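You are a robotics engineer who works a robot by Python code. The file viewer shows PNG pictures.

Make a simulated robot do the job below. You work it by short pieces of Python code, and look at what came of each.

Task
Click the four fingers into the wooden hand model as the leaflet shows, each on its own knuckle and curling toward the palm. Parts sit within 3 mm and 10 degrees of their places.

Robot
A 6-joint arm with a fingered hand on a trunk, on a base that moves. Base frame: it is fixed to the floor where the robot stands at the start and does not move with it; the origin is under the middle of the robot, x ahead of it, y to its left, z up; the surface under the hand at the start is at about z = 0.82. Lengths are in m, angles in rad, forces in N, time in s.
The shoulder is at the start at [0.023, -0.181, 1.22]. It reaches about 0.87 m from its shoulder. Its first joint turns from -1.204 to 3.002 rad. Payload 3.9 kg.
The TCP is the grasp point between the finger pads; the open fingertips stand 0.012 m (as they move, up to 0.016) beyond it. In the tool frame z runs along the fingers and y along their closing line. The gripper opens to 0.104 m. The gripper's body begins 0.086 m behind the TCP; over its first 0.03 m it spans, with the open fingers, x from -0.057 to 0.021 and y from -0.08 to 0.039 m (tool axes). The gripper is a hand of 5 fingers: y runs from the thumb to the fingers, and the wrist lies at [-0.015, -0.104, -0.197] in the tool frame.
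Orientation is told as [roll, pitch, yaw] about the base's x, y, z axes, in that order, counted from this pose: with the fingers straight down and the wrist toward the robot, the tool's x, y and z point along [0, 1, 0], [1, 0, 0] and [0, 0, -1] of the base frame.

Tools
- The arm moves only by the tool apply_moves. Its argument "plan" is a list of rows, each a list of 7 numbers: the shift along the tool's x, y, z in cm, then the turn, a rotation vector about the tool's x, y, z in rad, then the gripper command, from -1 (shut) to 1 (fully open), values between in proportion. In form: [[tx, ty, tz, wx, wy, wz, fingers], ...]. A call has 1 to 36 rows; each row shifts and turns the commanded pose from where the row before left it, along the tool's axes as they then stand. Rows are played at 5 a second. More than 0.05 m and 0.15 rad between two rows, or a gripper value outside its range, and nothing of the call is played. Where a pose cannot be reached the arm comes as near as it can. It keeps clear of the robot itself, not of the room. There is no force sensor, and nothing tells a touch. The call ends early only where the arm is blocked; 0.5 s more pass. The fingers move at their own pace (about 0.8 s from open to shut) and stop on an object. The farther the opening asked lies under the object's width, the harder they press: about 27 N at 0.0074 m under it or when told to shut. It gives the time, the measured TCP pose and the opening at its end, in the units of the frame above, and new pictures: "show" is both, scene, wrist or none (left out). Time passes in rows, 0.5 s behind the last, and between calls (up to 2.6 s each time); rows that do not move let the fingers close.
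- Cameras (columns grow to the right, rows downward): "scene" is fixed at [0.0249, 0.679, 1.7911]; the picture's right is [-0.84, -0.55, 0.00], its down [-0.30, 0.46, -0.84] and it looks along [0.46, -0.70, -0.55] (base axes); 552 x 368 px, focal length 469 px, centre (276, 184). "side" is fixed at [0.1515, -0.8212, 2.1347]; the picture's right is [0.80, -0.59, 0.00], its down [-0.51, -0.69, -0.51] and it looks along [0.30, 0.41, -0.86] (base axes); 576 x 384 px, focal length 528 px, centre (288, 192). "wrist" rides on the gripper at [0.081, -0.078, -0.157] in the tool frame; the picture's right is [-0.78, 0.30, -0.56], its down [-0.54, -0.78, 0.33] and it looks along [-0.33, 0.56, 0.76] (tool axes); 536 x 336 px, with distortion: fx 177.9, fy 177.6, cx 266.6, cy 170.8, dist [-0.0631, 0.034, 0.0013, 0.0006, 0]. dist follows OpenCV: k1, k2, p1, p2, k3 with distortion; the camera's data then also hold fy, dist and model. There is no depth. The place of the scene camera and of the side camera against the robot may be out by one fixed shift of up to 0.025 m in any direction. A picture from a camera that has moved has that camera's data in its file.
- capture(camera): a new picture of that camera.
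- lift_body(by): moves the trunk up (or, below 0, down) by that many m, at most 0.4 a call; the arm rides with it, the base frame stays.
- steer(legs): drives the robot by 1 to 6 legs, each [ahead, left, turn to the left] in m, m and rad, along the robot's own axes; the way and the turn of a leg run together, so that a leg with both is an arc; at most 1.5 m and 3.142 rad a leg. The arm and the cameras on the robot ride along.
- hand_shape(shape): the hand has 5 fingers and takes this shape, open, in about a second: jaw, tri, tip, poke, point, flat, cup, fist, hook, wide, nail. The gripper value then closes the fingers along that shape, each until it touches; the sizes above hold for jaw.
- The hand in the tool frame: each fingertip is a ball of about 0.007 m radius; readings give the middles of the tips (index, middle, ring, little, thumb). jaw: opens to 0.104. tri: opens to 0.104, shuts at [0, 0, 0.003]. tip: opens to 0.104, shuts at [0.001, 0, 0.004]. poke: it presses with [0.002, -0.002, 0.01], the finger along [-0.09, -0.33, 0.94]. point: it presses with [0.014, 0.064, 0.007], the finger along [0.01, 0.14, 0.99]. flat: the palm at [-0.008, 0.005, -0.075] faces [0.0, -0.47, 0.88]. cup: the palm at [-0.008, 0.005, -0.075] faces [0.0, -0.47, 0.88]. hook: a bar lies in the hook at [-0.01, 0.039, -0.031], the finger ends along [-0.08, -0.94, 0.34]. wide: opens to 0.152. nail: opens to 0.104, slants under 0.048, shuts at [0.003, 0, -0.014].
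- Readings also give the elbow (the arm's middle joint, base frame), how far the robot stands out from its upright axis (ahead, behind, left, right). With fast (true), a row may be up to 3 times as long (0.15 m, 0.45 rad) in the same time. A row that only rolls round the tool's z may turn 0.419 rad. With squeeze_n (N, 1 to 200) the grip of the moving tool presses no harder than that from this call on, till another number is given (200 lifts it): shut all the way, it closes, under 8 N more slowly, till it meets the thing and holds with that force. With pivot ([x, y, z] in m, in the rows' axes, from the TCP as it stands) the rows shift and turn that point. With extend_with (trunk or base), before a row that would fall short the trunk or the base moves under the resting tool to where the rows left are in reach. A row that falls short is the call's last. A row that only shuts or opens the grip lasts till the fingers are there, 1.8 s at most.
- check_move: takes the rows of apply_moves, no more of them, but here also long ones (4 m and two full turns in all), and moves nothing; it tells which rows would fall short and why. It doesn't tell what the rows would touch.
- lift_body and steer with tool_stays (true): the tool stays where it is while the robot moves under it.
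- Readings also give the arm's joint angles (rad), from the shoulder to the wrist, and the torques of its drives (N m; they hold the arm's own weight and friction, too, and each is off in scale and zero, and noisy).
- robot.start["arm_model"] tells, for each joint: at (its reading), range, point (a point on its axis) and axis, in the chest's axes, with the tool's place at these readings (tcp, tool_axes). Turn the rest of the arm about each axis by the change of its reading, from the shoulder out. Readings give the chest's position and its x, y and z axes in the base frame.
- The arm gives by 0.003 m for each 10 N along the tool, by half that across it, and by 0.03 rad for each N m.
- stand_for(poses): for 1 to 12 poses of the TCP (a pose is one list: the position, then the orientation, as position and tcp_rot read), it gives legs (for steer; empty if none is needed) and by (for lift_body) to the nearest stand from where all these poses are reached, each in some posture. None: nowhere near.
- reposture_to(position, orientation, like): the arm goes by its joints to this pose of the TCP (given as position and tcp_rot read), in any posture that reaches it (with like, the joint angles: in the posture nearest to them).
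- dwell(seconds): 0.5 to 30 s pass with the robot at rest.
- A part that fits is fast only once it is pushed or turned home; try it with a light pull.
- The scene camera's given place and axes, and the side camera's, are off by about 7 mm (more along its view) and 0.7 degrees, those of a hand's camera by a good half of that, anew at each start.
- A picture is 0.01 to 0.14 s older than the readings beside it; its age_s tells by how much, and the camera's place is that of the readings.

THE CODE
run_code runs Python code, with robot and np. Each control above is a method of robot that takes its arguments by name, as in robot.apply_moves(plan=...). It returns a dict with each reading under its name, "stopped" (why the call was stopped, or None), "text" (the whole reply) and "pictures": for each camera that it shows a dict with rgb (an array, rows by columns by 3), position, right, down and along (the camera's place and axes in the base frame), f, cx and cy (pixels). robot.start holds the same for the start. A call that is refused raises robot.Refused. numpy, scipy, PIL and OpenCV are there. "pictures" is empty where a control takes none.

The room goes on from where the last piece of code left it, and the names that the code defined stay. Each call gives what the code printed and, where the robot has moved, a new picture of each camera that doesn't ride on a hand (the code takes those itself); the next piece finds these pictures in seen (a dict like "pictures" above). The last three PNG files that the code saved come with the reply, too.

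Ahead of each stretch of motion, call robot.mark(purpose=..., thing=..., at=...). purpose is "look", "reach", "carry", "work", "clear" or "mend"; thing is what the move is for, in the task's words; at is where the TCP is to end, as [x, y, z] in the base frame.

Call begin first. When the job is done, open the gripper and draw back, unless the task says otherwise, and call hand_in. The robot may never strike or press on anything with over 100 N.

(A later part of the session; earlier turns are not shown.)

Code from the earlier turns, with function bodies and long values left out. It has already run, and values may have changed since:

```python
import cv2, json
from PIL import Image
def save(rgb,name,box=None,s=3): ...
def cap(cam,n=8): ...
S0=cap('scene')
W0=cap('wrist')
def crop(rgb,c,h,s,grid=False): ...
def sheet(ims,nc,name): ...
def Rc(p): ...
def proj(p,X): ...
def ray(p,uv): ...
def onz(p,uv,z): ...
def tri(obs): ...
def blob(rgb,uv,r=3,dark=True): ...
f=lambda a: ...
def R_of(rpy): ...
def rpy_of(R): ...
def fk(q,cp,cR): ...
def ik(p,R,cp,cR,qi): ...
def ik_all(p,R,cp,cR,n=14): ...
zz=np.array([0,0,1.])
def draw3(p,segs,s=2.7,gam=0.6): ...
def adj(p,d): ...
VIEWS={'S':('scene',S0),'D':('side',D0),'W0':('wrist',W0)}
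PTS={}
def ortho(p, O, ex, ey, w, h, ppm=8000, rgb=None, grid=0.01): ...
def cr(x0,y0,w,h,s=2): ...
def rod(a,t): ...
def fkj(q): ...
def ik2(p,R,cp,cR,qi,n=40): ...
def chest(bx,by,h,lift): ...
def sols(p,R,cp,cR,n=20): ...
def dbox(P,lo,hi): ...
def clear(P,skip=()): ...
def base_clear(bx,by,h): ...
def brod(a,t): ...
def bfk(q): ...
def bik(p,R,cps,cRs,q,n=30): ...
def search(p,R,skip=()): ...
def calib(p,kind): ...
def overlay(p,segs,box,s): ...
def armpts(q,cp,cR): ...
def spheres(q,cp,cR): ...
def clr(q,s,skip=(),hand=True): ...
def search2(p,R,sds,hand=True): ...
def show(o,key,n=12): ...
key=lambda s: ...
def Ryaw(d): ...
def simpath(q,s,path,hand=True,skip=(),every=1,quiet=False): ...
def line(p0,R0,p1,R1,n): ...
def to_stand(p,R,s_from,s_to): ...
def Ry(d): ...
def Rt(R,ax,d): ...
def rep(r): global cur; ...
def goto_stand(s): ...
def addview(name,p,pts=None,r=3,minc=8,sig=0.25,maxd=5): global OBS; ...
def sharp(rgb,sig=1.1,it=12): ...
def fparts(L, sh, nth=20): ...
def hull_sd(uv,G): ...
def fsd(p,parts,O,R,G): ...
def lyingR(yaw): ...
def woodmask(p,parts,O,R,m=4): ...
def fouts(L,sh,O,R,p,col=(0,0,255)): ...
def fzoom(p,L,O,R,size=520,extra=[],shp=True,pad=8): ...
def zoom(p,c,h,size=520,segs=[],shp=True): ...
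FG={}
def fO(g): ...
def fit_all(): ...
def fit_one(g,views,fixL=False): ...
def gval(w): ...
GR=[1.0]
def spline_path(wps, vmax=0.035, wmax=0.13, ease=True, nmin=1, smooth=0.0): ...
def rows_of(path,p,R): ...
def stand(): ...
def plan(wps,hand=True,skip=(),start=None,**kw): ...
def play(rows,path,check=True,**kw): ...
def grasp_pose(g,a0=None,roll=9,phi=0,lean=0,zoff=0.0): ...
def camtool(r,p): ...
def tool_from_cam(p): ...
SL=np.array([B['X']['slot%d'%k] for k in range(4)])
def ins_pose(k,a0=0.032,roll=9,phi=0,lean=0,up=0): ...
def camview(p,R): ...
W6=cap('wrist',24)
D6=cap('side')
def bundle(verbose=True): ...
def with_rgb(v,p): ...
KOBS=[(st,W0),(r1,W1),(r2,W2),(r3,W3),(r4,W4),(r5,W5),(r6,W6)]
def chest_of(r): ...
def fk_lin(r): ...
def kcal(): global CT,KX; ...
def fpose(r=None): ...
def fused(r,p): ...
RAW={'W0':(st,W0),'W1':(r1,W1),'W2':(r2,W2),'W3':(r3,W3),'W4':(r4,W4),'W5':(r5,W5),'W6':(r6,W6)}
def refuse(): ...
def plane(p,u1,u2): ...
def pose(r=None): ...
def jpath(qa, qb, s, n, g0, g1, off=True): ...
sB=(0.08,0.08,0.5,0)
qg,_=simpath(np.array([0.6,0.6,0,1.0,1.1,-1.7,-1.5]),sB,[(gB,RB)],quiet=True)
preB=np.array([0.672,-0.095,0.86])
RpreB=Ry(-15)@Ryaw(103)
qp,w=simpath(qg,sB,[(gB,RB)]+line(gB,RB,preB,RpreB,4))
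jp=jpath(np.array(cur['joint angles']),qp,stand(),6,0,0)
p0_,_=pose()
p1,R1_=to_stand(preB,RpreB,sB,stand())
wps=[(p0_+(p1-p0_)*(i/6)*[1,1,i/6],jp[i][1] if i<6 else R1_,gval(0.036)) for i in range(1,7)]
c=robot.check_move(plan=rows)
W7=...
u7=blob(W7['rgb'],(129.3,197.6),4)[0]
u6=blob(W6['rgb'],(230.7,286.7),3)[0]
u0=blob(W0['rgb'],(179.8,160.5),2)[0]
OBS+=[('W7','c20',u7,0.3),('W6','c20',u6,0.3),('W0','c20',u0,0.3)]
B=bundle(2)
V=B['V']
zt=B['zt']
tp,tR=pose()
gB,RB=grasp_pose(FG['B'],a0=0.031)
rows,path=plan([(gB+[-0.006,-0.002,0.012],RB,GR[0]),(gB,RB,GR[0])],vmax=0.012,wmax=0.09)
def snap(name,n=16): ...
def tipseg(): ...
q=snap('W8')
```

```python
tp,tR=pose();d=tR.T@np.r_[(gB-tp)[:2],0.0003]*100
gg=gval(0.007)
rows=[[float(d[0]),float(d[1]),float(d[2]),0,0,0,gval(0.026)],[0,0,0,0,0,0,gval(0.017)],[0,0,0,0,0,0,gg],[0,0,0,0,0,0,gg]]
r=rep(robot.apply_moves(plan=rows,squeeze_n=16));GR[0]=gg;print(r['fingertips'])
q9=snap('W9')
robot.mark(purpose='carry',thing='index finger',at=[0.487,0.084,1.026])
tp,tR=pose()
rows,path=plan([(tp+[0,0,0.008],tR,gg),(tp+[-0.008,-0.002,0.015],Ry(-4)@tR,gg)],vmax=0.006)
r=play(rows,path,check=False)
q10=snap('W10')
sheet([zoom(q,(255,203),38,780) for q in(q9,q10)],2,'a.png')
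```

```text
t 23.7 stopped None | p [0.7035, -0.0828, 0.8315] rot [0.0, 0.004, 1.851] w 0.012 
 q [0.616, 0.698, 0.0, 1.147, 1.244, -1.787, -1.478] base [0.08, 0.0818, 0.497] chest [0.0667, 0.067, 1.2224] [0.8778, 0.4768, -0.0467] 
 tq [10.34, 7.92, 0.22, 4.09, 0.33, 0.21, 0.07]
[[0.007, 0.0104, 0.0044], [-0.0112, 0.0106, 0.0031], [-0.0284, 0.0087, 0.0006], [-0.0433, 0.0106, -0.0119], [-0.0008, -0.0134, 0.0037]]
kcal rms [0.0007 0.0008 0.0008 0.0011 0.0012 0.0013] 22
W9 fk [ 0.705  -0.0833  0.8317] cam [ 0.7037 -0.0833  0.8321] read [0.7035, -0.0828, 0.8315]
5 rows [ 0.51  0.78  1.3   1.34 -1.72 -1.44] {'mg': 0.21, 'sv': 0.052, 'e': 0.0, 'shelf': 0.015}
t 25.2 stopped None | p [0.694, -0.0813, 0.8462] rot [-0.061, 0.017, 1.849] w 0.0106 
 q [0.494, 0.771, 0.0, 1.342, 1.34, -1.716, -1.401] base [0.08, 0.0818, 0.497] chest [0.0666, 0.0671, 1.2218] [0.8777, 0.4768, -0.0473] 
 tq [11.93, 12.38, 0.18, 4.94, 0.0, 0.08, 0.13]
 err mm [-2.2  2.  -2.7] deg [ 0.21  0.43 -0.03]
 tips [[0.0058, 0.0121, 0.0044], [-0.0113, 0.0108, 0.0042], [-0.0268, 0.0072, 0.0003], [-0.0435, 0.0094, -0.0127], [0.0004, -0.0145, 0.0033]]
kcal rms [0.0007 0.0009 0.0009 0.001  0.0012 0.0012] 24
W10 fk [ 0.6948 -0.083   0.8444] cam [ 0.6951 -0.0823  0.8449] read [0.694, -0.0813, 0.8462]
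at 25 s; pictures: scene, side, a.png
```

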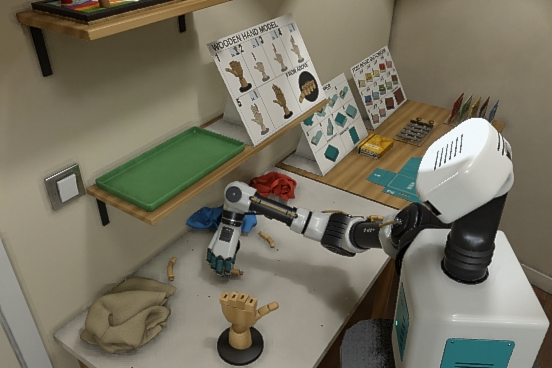

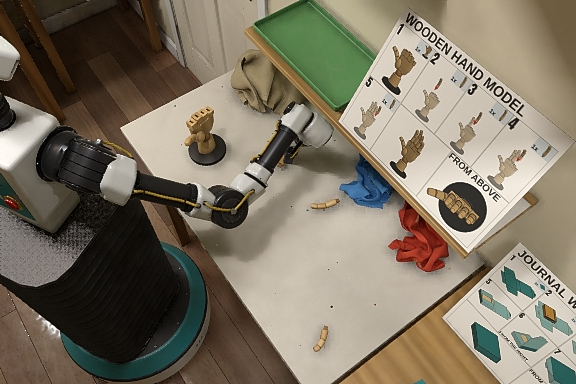

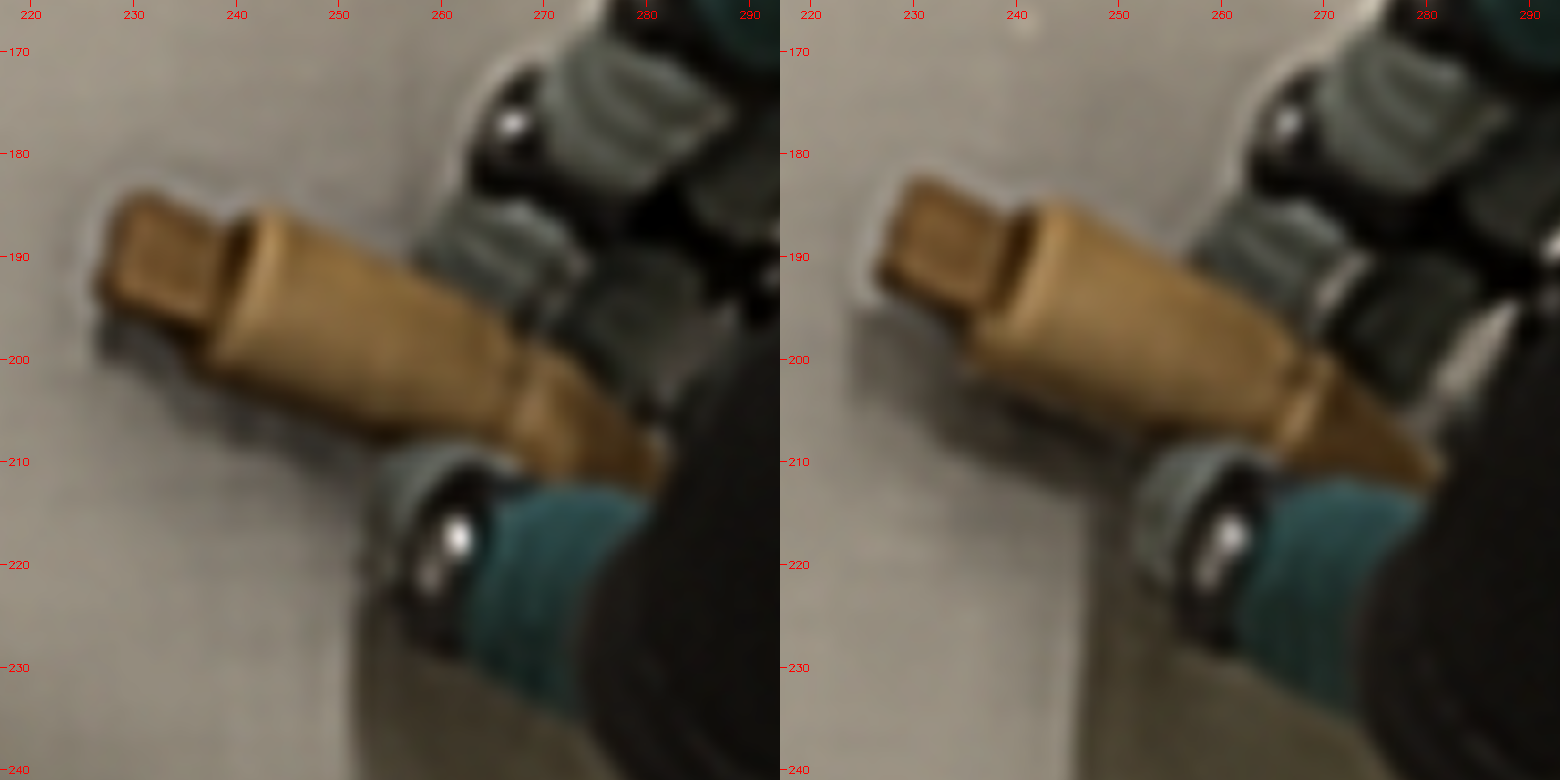

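```python
sI=(-0.11,0.13,0.25,0)
rows,path=plan([([0.672,-0.092,0.865],Ry(-15)@Ryaw(103),gg),([0.66,-0.095,0.92],Ry(-28)@Ryaw(100),gg)],vmax=0.02,wmax=0.1)
qe,_=simpath(np.array(cur['joint angles']),stand(),[(a,b) for a,b,_ in path])
for t in np.linspace(0,1,4):
    s=tuple(np.array(stand())+t*(np.array(sI)-stand()));c=clr(qe,s);print(armpts(qe,*chest(*s))[2].round(3),min(c,key=c.get),round(min(c.values()),3))
pl,Rl=ins_pose(0,phi=20,up=0.11);ql,_=simpath(np.array([0.3,0.5,0,2.2,1.0,-0.8,-1.5]),sI,[(pl,Rl)],hand=False)
jp=jpath(qe,ql,sI,6,0,0);_=simpath(qe,sI,[(a,b) for a,b,_ in jp]);print(proj(camview(pl,Rl),SL),camview(pl,Rl)['position'])
```

```text
6 rows [-0.08  1.28  2.02  1.42 -0.89 -1.03] {'mg': 0.37, 'sv': 0.005, 'e': 0.0383, 'shelf': 0.022}
0 [ 0.689 -0.085  0.849] [ 0.42  0.83  1.41  1.4  -1.64 -1.39] e 0.0000 mg 0.37 sv 0.062 shelf 0.022
1 [ 0.679 -0.089  0.859] [ 0.25  0.96  1.6   1.49 -1.44 -1.33] e 0.0000 mg 0.57 sv 0.057 shelf 0.044
2 [ 0.67  -0.092  0.873] [ 0.08  1.12  1.75  1.58 -1.21 -1.29] e 0.0000 mg 0.77 sv 0.045 shelf 0.05
3 [ 0.666 -0.093  0.892] [-0.11  1.36  1.86  1.71 -0.91 -1.27] e 0.0000 mg 0.66 sv 0.025 shelf 0.056
4 [ 0.662 -0.094  0.911] [-0.09  1.3   1.97  1.46 -0.89 -1.06] e 0.0223 mg 0.54 sv 0.005 shelf 0.062
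5 [ 0.66  -0.095  0.92 ] [-0.08  1.28  2.02  1.42 -0.89 -1.03] e 0.0383 mg 0.49 sv 0.006 shelf 0.066
[ 0.666 -0.047  0.916] shelf 0.066
[ 0.59  -0.079  0.916] model 0.079
[ 0.51  -0.11   0.917] mthumb 0.079
[ 0.427 -0.139  0.917] mthumb 0.106
0 [0.487 0.084 1.137] [ 0.49  0.48  2.22  1.01 -1.16 -1.33] e 0.0000 mg 0.29 sv 0.063 self 0.095
0 [ 0.427 -0.139  0.917] [-0.08  1.28  2.02  1.42 -0.89 -1.03] e 0.0000 mg 0.49 sv 0.026 mthumb 0.106
1 [ 0.442 -0.102  0.936] [ 0.01  1.15  2.06  1.35 -0.93 -1.08] e 0.0001 mg 0.46 sv 0.038 mthumb 0.071
2 [ 0.457 -0.063  0.963] [ 0.11  1.01  2.09  1.29 -0.98 -1.13] e 0.0001 mg 0.42 sv 0.047 mthumb 0.037
3 [ 0.471 -0.024  0.996] [ 0.2   0.88  2.12  1.22 -1.02 -1.18] e 0.0000 mg 0.39 sv 0.054 mthumb 0.027
4 [0.481 0.014 1.037] [ 0.3   0.74  2.16  1.15 -1.07 -1.23] e 0.0000 mg 0.36 sv 0.059 mthumb 0.046
5 [0.487 0.05  1.085] [ 0.39  0.61  2.19  1.08 -1.11 -1.28] e 0.0000 mg 0.32 sv 0.061 model 0.075
6 [0.487 0.084 1.137] [ 0.49  0.48  2.22  1.01 -1.16 -1.33] e 0.0000 mg 0.29 sv 0.063 self 0.095
[[123.0911 167.9643]
 [135.7849 179.7026]
 [137.8628 186.4014]
 [137.4536 191.9236]] [ 0.3383 -0.0254  1.1045]
at 25 s; pictures: none, as the robot has not moved
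```

```python
rows,path=plan([([0.676,-0.09,0.866],Ry(-12)@Ryaw(104),gg)],vmax=0.015,wmax=0.08)
r=play(rows,path)
r=rep(robot.steer(legs=[goto_stand(sI)]))
def fixed(name,n=10):
    a=dict(V['S']);a['rgb']=cap('scene',n)['rgb'];b=dict(V['D']);b['rgb']=cap('side',n)['rgb'];FIX[name]=(a,b,cur);return a,b
FIX={}
q11=snap('W11');s11,d11=fixed('W11');tp,tR=pose()
sheet([zoom(q11,(255,203),38,520),zoom(s11,proj(s11,tp)[0],30,520,tipseg()),zoom(d11,proj(d11,tp)[0],30,520,tipseg())],3,'a.png')
save(q11['rgb'],'b.png',None,3)
```

```text
3 rows [ 0.23  0.99  1.63  1.52 -1.43 -1.32] {'mg': 0.35, 'sv': 0.055, 'e': 0.0, 'shelf': 0.02}
check: every row is in reach
fingertips at the last pose, as now bent (base frame): [[0.668, -0.079, 0.86], [0.685, -0.076, 0.864], [0.7, -0.076, 0.871], [0.712, -0.07, 0.886], [0.679, -0.103, 0.864]]
t 26.4 stopped None | p [0.6756, -0.09, 0.8661] rot [-0.204, 0.052, 1.806] w 0.0106 
 q [0.218, 0.993, 0.0, 1.662, 1.506, -1.417, -1.288] base [0.08, 0.0818, 0.497] chest [0.0662, 0.0667, 1.2218] [0.8777, 0.4769, -0.0468] 
 tq [9.07, 13.58, 0.14, 3.63, -0.17, 0.3, 0.15]
 err mm [-0.5 -0.9  0.3] deg [-0.05 -0.12 -0.15]
 tips [[0.0059, 0.011, 0.0041], [-0.0104, 0.0115, 0.0029], [-0.0278, 0.0073, 0.0003], [-0.0435, 0.0094, -0.0127], [0.0004, -0.0145, 0.0033]]
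leg [-0.1597  0.1145] -0.247
t 28.4 stopped None | p [0.4251, -0.1881, 0.8669] rot [-0.205, 0.05, 1.553] w 0.0105 
 q [0.218, 0.993, 0.0, 1.662, 1.506, -1.417, -1.288] base [-0.1091, 0.1258, 0.248] chest [-0.1253, 0.1178, 1.2225] [0.9696, 0.2403, -0.0459] 
 tq [9.21, 13.45, 0.1, 3.7, -0.14, 0.33, 0.14]
kcal rms [0.0007 0.0008 0.0009 0.001  0.0012 0.0012] 26
W11 fk [ 0.4249 -0.1883  0.8675] cam [ 0.4243 -0.1876  0.8662] read [0.4251, -0.1881, 0.8669]
at 28 s; pictures: scene, side, a.png, b.png
```

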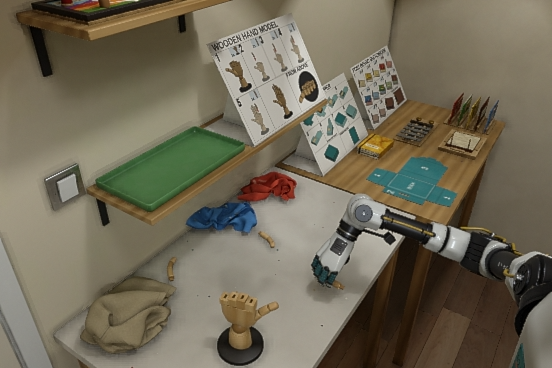

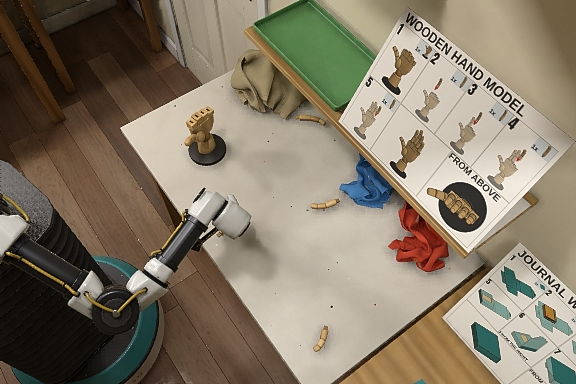

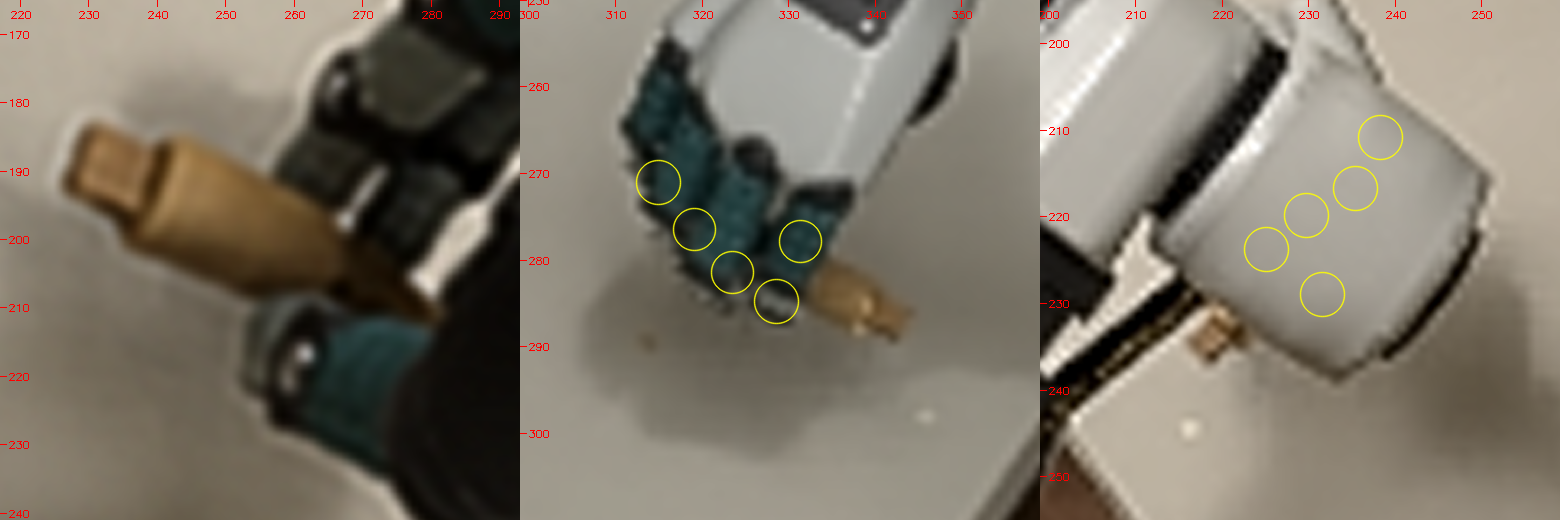

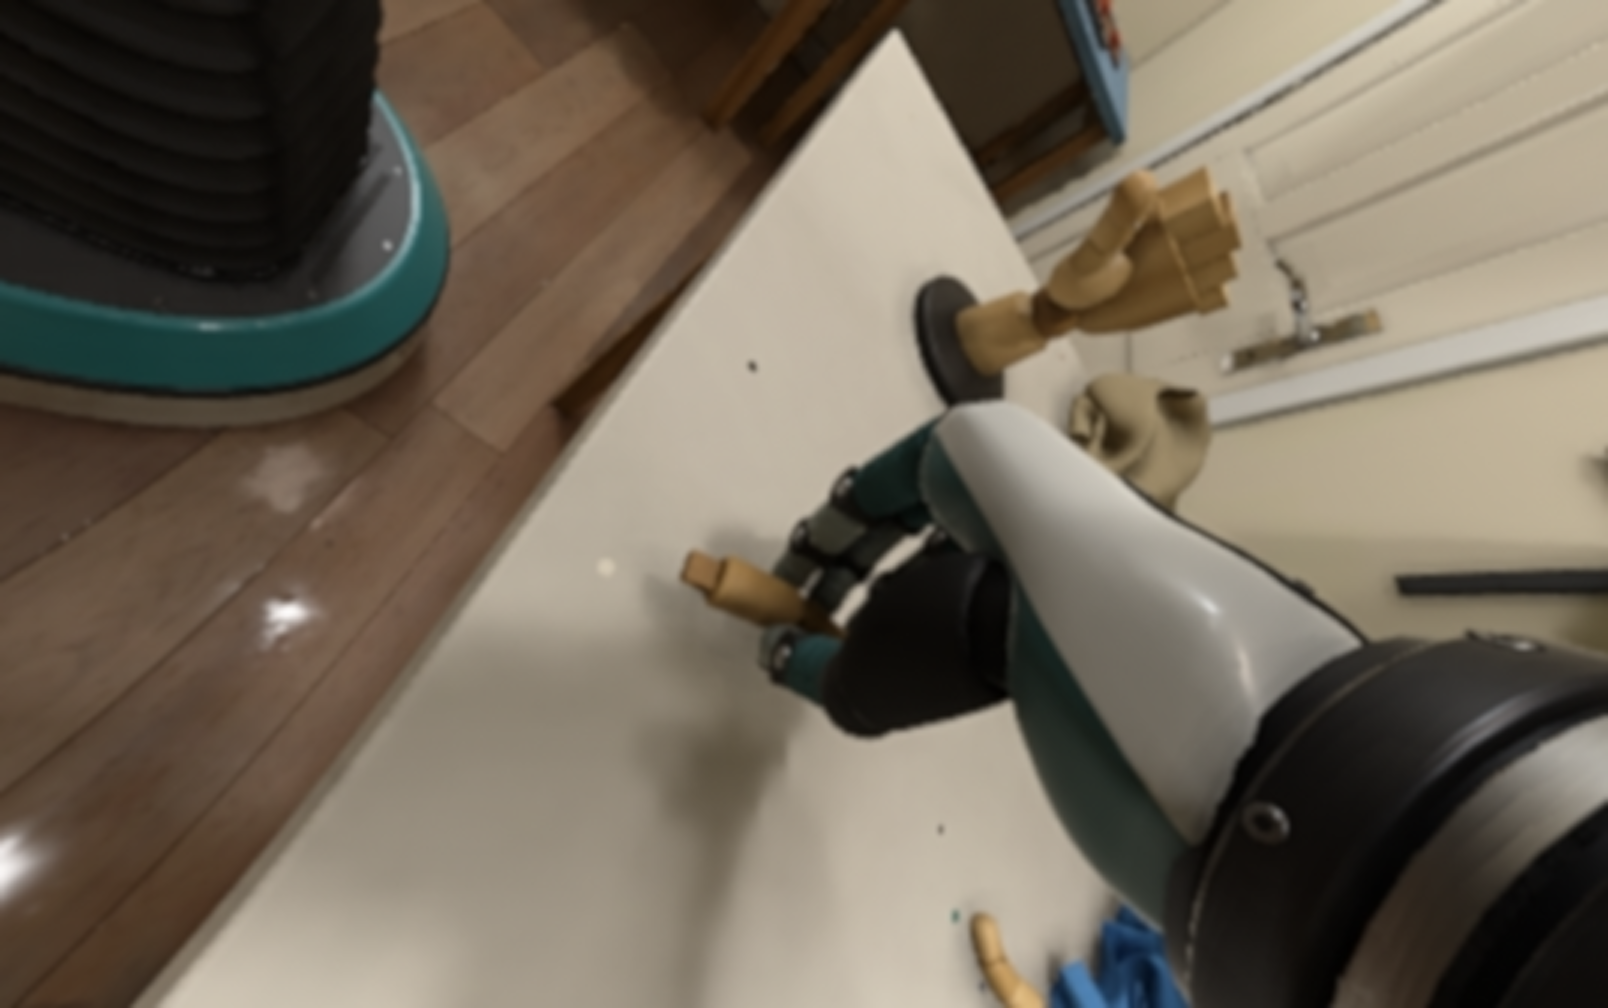

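```python
us=blob(S0['rgb'],(321.5,325.2),2)[0];X=onz(V['S'],us,zt);print(X,proj(V['W0'],X),proj(q11,X),proj(V['D'],X))
PTS['c21']=(X,True);OBS+=[('S','c21',us,0.3),('W0','c21',blob(W0['rgb'],proj(V['W0'],X)[0],5)[0],0.4),('D','c21',blob(D6['rgb'] if False else d11['rgb'],proj(V['D'],X)[0],2)[0],0.3)]
addview('W11',VIEWS['W11'][1],['c9','c6','c7','c21','c20'],r=3)
print(OBS[-7:])
pl,Rl=ins_pose(0,phi=18,up=0.10);ql,_=simpath(np.array([0.3,0.5,0,2.2,1.0,-0.8,-1.5]),stand(),[(pl,Rl)],hand=False)
jp=jpath(np.array(cur['joint angles']),ql,stand(),6,0,0)
wps=[(jp[i][0]+np.array([0,-0.01,0.045])*np.sin(np.pi*i/6),jp[i][1],gg) for i in range(1,6)]+[(pl,Rl,gg)]
rows,path=plan(wps,vmax=0.035,wmax=0.12)
_=simpath(np.array(cur['joint angles']),stand(),[(a,b) for a,b,_ in path],every=2)
print(robot.check_move(plan=rows)['text'])
```

```text
[ 0.3839 -0.0773  0.8203] [[ 35.113  234.9174]] [[249.3146 122.0482]] [[197.0049 211.9646]]
   c9 [200.9 188.6] [ 0.7 -0.1] 27 ok
   c6 [313.  276.1] [ 0.1 -0. ] 50 ok
   c7 [317.5 305. ] [ 0.4 -0.2] 55 
   c21 [249.3 122. ] [ 1.  -0.4] 81 ok
   c20 [312.4 237.8] [-0.4  0.3] 62 
[('W0', 'c20', array([179.6727, 160.2981]), 0.3), ('S', 'c21', array([321.5466, 325.0925]), 0.3), ('W0', 'c21', array([ 34.7252, 234.3223]), 0.4), ('D', 'c21', array([197.4993, 209.7497]), 0.3), ('W11', 'c9', array([201.5604, 188.5404]), 0.25), ('W11', 'c6', array([313.1141, 276.0362]), 0.25), ('W11', 'c21', array([250.3319, 121.651 ]), 0.25)]
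0 [0.487 0.084 1.127] [ 0.45  0.44  2.23  0.98 -1.12 -1.38] e 0.0000 mg 0.28 sv 0.063 self 0.08
13 rows [ 0.45  0.44  2.23  0.98 -1.12 -1.38] {'mg': 0.28, 'sv': 0.055, 'e': 0.0, 'model': 0.052, 'mthumb': 0.04}
0 [ 0.43  -0.176  0.877] [ 0.22  1.    1.68  1.52 -1.39 -1.3 ] e 0.0000 mg 0.61 sv 0.055 mthumb 0.144
2 [ 0.451 -0.128  0.916] [ 0.28  0.95  1.79  1.46 -1.36 -1.27] e 0.0000 mg 0.64 sv 0.057 mthumb 0.097
4 [ 0.471 -0.083  0.958] [ 0.34  0.89  1.89  1.41 -1.33 -1.26] e 0.0000 mg 0.62 sv 0.060 mthumb 0.056
6 [ 0.486 -0.037  1.002] [ 0.39  0.81  1.98  1.32 -1.29 -1.26] e 0.0000 mg 0.53 sv 0.063 mthumb 0.04
8 [0.494 0.01  1.046] [ 0.43  0.7   2.07  1.21 -1.24 -1.28] e 0.0000 mg 0.45 sv 0.066 mthumb 0.058
10 [0.494 0.055 1.092] [ 0.45  0.56  2.16  1.08 -1.18 -1.33] e 0.0000 mg 0.35 sv 0.064 model 0.082
12 [0.487 0.084 1.127] [ 0.45  0.44  2.23  0.98 -1.12 -1.38] e 0.0000 mg 0.28 sv 0.063 self 0.08
every row is in reach
fingertips at the last pose, as now bent (base frame): [[0.487, 0.096, 1.121], [0.492, 0.094, 1.137], [0.496, 0.088, 1.154], [0.489, 0.086, 1.172], [0.494, 0.071, 1.123]]
at 28 s; pictures: scene, side
```

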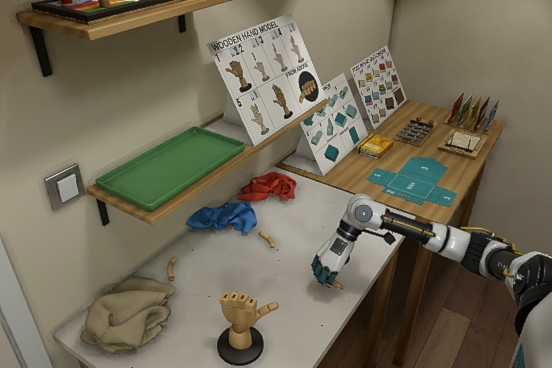

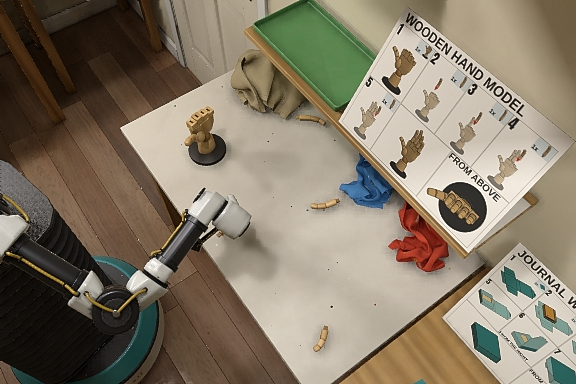

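```python
OBS=[o for o in OBS if not(o[0]=='D' and o[1]=='c21')];OBS.append(('W11','c7',blob(q11['rgb'],(317.9,304.8),2)[0],0.3))
rows.append([0,0,0,0,0,0,gg]);r=play(rows,path,check=False)
q12=snap('W12',24);s12,d12=fixed('W12');tp,tR=pose()
save(q12['rgb'],'b.png',None,3)
sg=[(SL,(0,255,0),0.002)]
sheet([zoom(q12,(255,203),38,780),zoom(q12,(140,185),38,780,sg),zoom(s12,proj(s12,tp-[0,0,.06])[0],45,780,tipseg()),zoom(d12,proj(d12,tp-[0,0,.06])[0],40,780,tipseg())],2,'a.png')
```

```text
t 31.9 stopped None | p [0.4877, 0.0834, 1.1255] rot [-1.257, -0.157, 1.806] w 0.0107 
 q [0.452, 0.4, 0.0, 2.238, 0.958, -1.152, -1.396] base [-0.1089, 0.1258, 0.248] chest [-0.1243, 0.1173, 1.2233] [0.9695, 0.2404, -0.0471] 
 tq [11.66, 4.3, 0.21, 4.66, -0.34, 1.11, 0.22]
 err mm [ 0.4 -1.2 -0.1] deg [-0.06 -0.08 -0.14]
 tips [[0.0064, 0.0106, 0.0027], [-0.0107, 0.0104, 0.0029], [-0.0279, 0.0059, -0.0009], [-0.0435, 0.0094, -0.0127], [0.0008, -0.0153, 0.0029]]
kcal rms [0.0006 0.0008 0.0009 0.0011 0.0012 0.0012] 28
W12 fk [0.4876 0.0832 1.126 ] cam [0.4879 0.084  1.1252] read [0.4877, 0.0834, 1.1255]
at 32 s; pictures: scene, side, b.png, a.png
```

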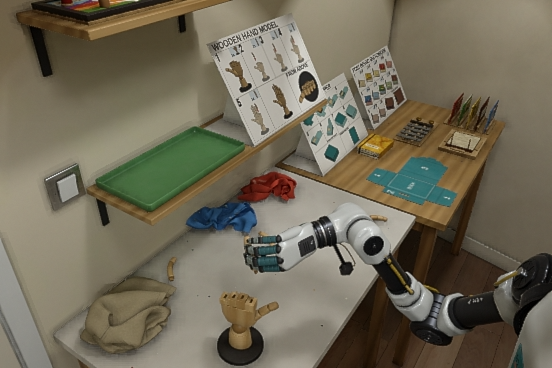

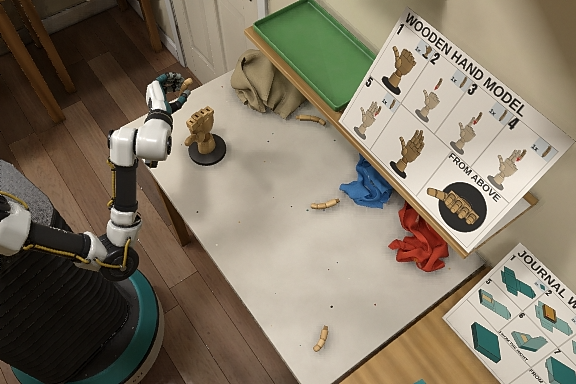

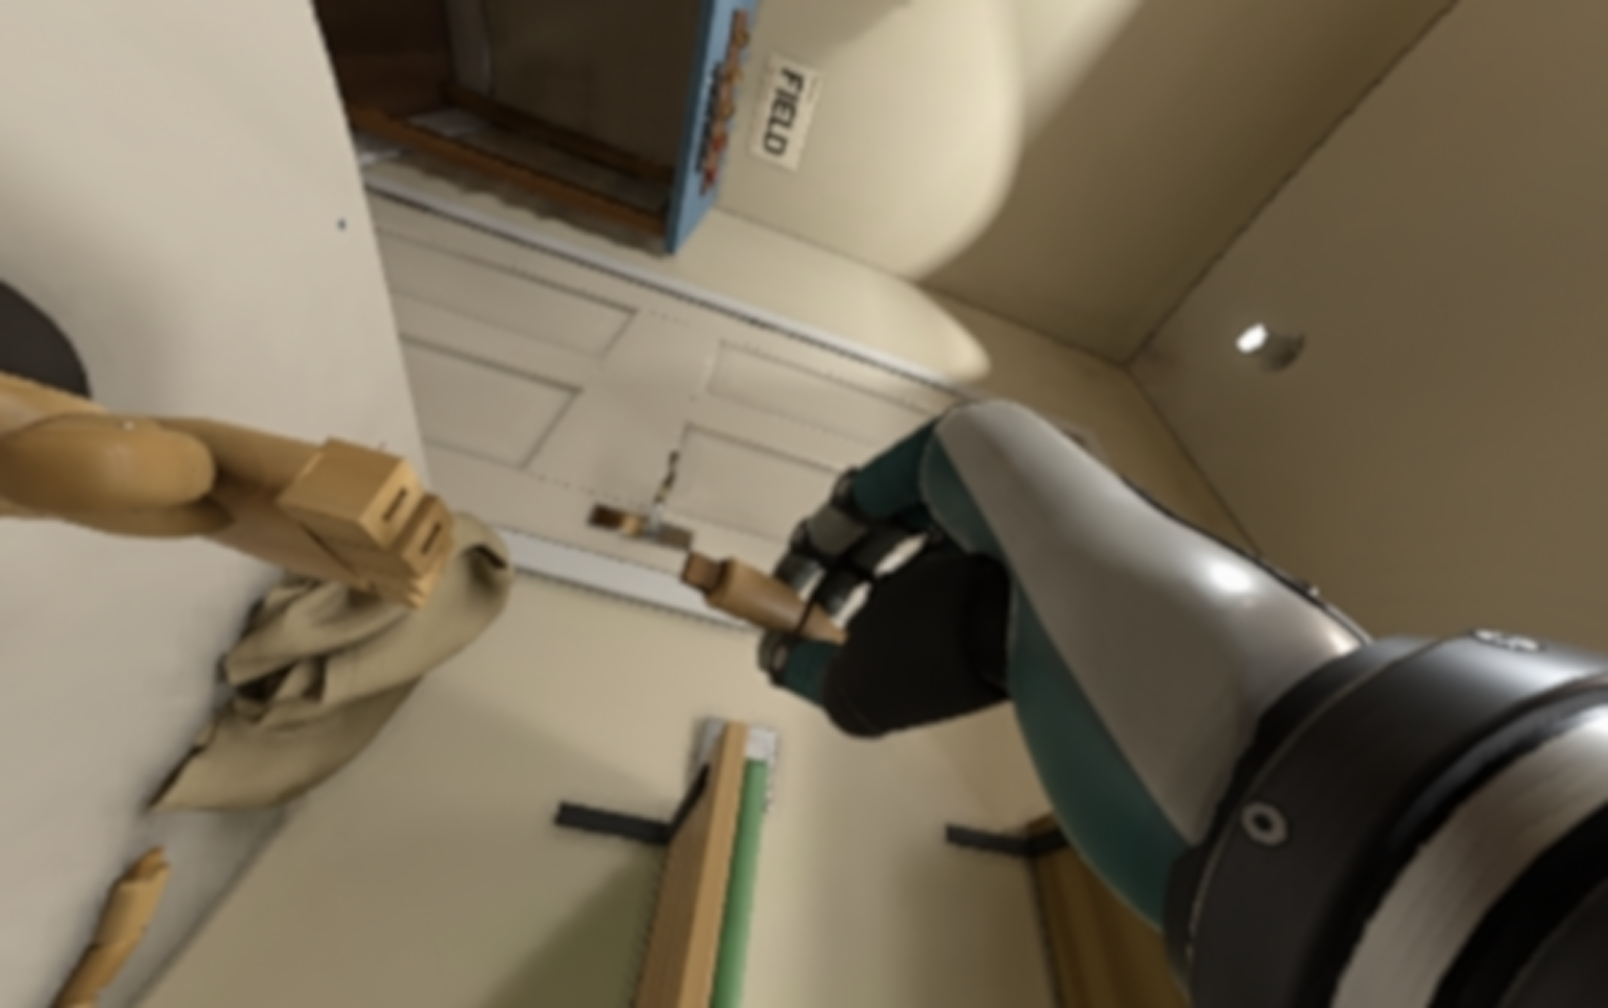

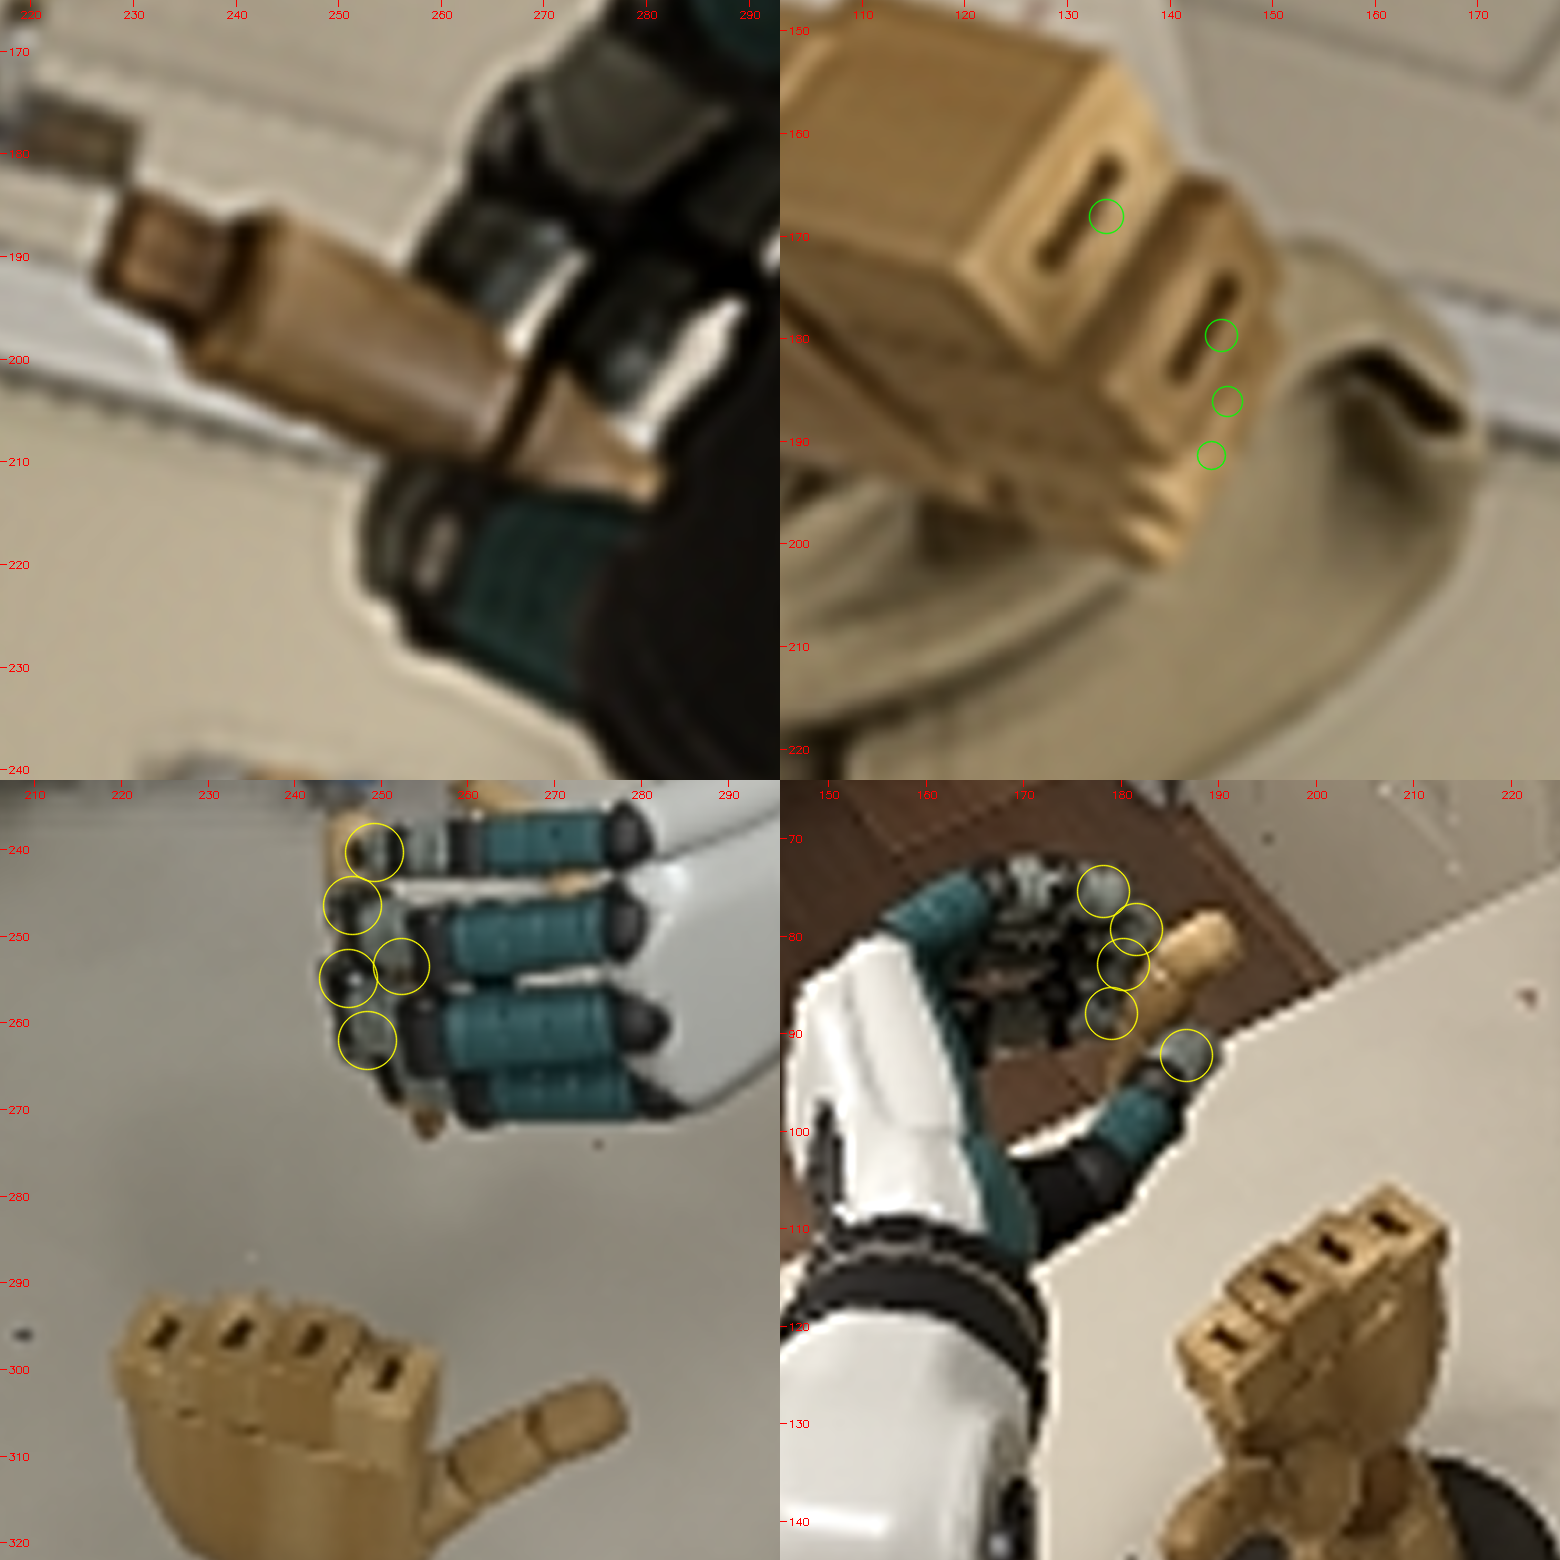

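```python
def slotblob(rgb,uv,r=7):
    g=rgb.astype(float).mean(2);x0,y0=np.round(uv).astype(int);pa=g[y0-r-3:y0+r+4,x0-r-3:x0+r+4]
    bg=cv2.morphologyEx(pa.astype(np.float32),cv2.MORPH_CLOSE,cv2.getStructuringElement(cv2.MORPH_ELLIPSE,(9,9)));d=(bg-pa)/bg
    m=d[r+3-1:r+3+2,r+3-1:r+3+2].max();n,lab=cv2.connectedComponents((d>0.5*m).astype(np.uint8),connectivity=4);k=lab[r+3,r+3];w=(d-0.5*m)*(lab==k)
    yy,xx=np.mgrid[-r-3:r+4,-r-3:r+4];c=np.array([(w*xx).sum(),(w*yy).sum()])/w.sum();C=np.cov(np.array([xx.ravel(),yy.ravel()]),aweights=w.ravel().clip(0))
    return c+[x0,y0],np.linalg.eigh(C)
a=slotblob(q12['rgb'],(131,168));b=slotblob(q12['rgb'],(143.3,179));print(a,b)
addview('W12',VIEWS['W12'][1],['c0','c1','c2','c3'],r=3,maxd=6)
OBS+=[('W12','slot0',a[0],0.2),('W12','slot1',b[0],0.2)]
B=bundle();V=B['V'];zt=B['zt']
SL=np.array([B['X']['slot%d'%k] for k in range(4)]);print(SL,np.linalg.norm(np.diff(SL[:,:2],axis=0),axis=1))
nn=SL[3]-SL[0];nn[2]=0;nn/=np.linalg.norm(nn);cc=np.array([nn[1],-nn[0],0]);RM=np.c_[zz,cc,nn];print(np.degrees(np.arctan2(nn[1],nn[0])),(SL-SL[0])@RM)
KB=dict(hn=0.0108,hc=0.0125,sn=0.0023,sc=0.006,zb=0.967)
def ksegs(ks=range(4),col=(0,0,255),vert=True):
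    o=[]
    for k in ks:
        sq=lambda a,b:np.array([SL[k]+RM@[0,i*a,j*b] for i,j in((1,1),(1,-1),(-1,-1),(-1,1),(1,1))])
        T=sq(KB['hc'],KB['hn']);o+=[(T,col),(sq(KB['sc'],KB['sn']),(0,255,0))]
        if vert: o+=[(np.array([t,[t[0],t[1],KB['zb']]]),col) for t in T[:3]]
    return o
sheet([zoom(V['W12'],(130,175),32,780,ksegs()),zoom(V['W11'],(398,80),28,780,ksegs()),zoom(V['S'],(238,300),22,780,ksegs()),zoom(V['D'],(199,117),18,780,ksegs())],2,'a.png')
```

```text
(array([131.0939, 168.0956]), EighResult(eigenvalues=array([ 0.3751, 11.5759]), eigenvectors=array([[-0.844 , -0.5363],
       [-0.5363,  0.844 ]]))) (array([143.7467, 178.2189]), EighResult(eigenvalues=array([ 0.3835, 11.1653]), eigenvectors=array([[-0.8681, -0.4963],
       [-0.4963,  0.8681]])))
   c0 [113.   75.1] [ 0.4 -0.7] 53 ok
   c1 [126.5 149. ] [-1.1  2.8] 25 
cost 24.2 308 zt 0.8203 +- 0.0011 shift [0.0127 0.0011 0.0091]
[0.0002 0.0013 0.0049 0.0004 0.0007 0.0045] +- [0.0008 0.0006 0.0008 0.0017 0.0018 0.0017]
W11 4 rms 0.07 [] [-0.0003 -0.      0.      0.      0.0003  0.    ]
W12 3 rms 0.06 [] [-0.0001  0.0003 -0.0001  0.0007  0.0001  0.0003]
[[0.4906 0.0834 0.9922]
 [0.5108 0.0893 0.9974]
 [0.5322 0.0942 0.9917]
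 [0.5529 0.0992 0.984 ]] [0.0211 0.0219 0.0213]
14.232358628475824 [[ 0.      0.      0.    ]
 [ 0.0053 -0.0007  0.0211]
 [-0.0005 -0.0003  0.043 ]
 [-0.0082  0.      0.0642]]
at 32 s; pictures: a.png
```

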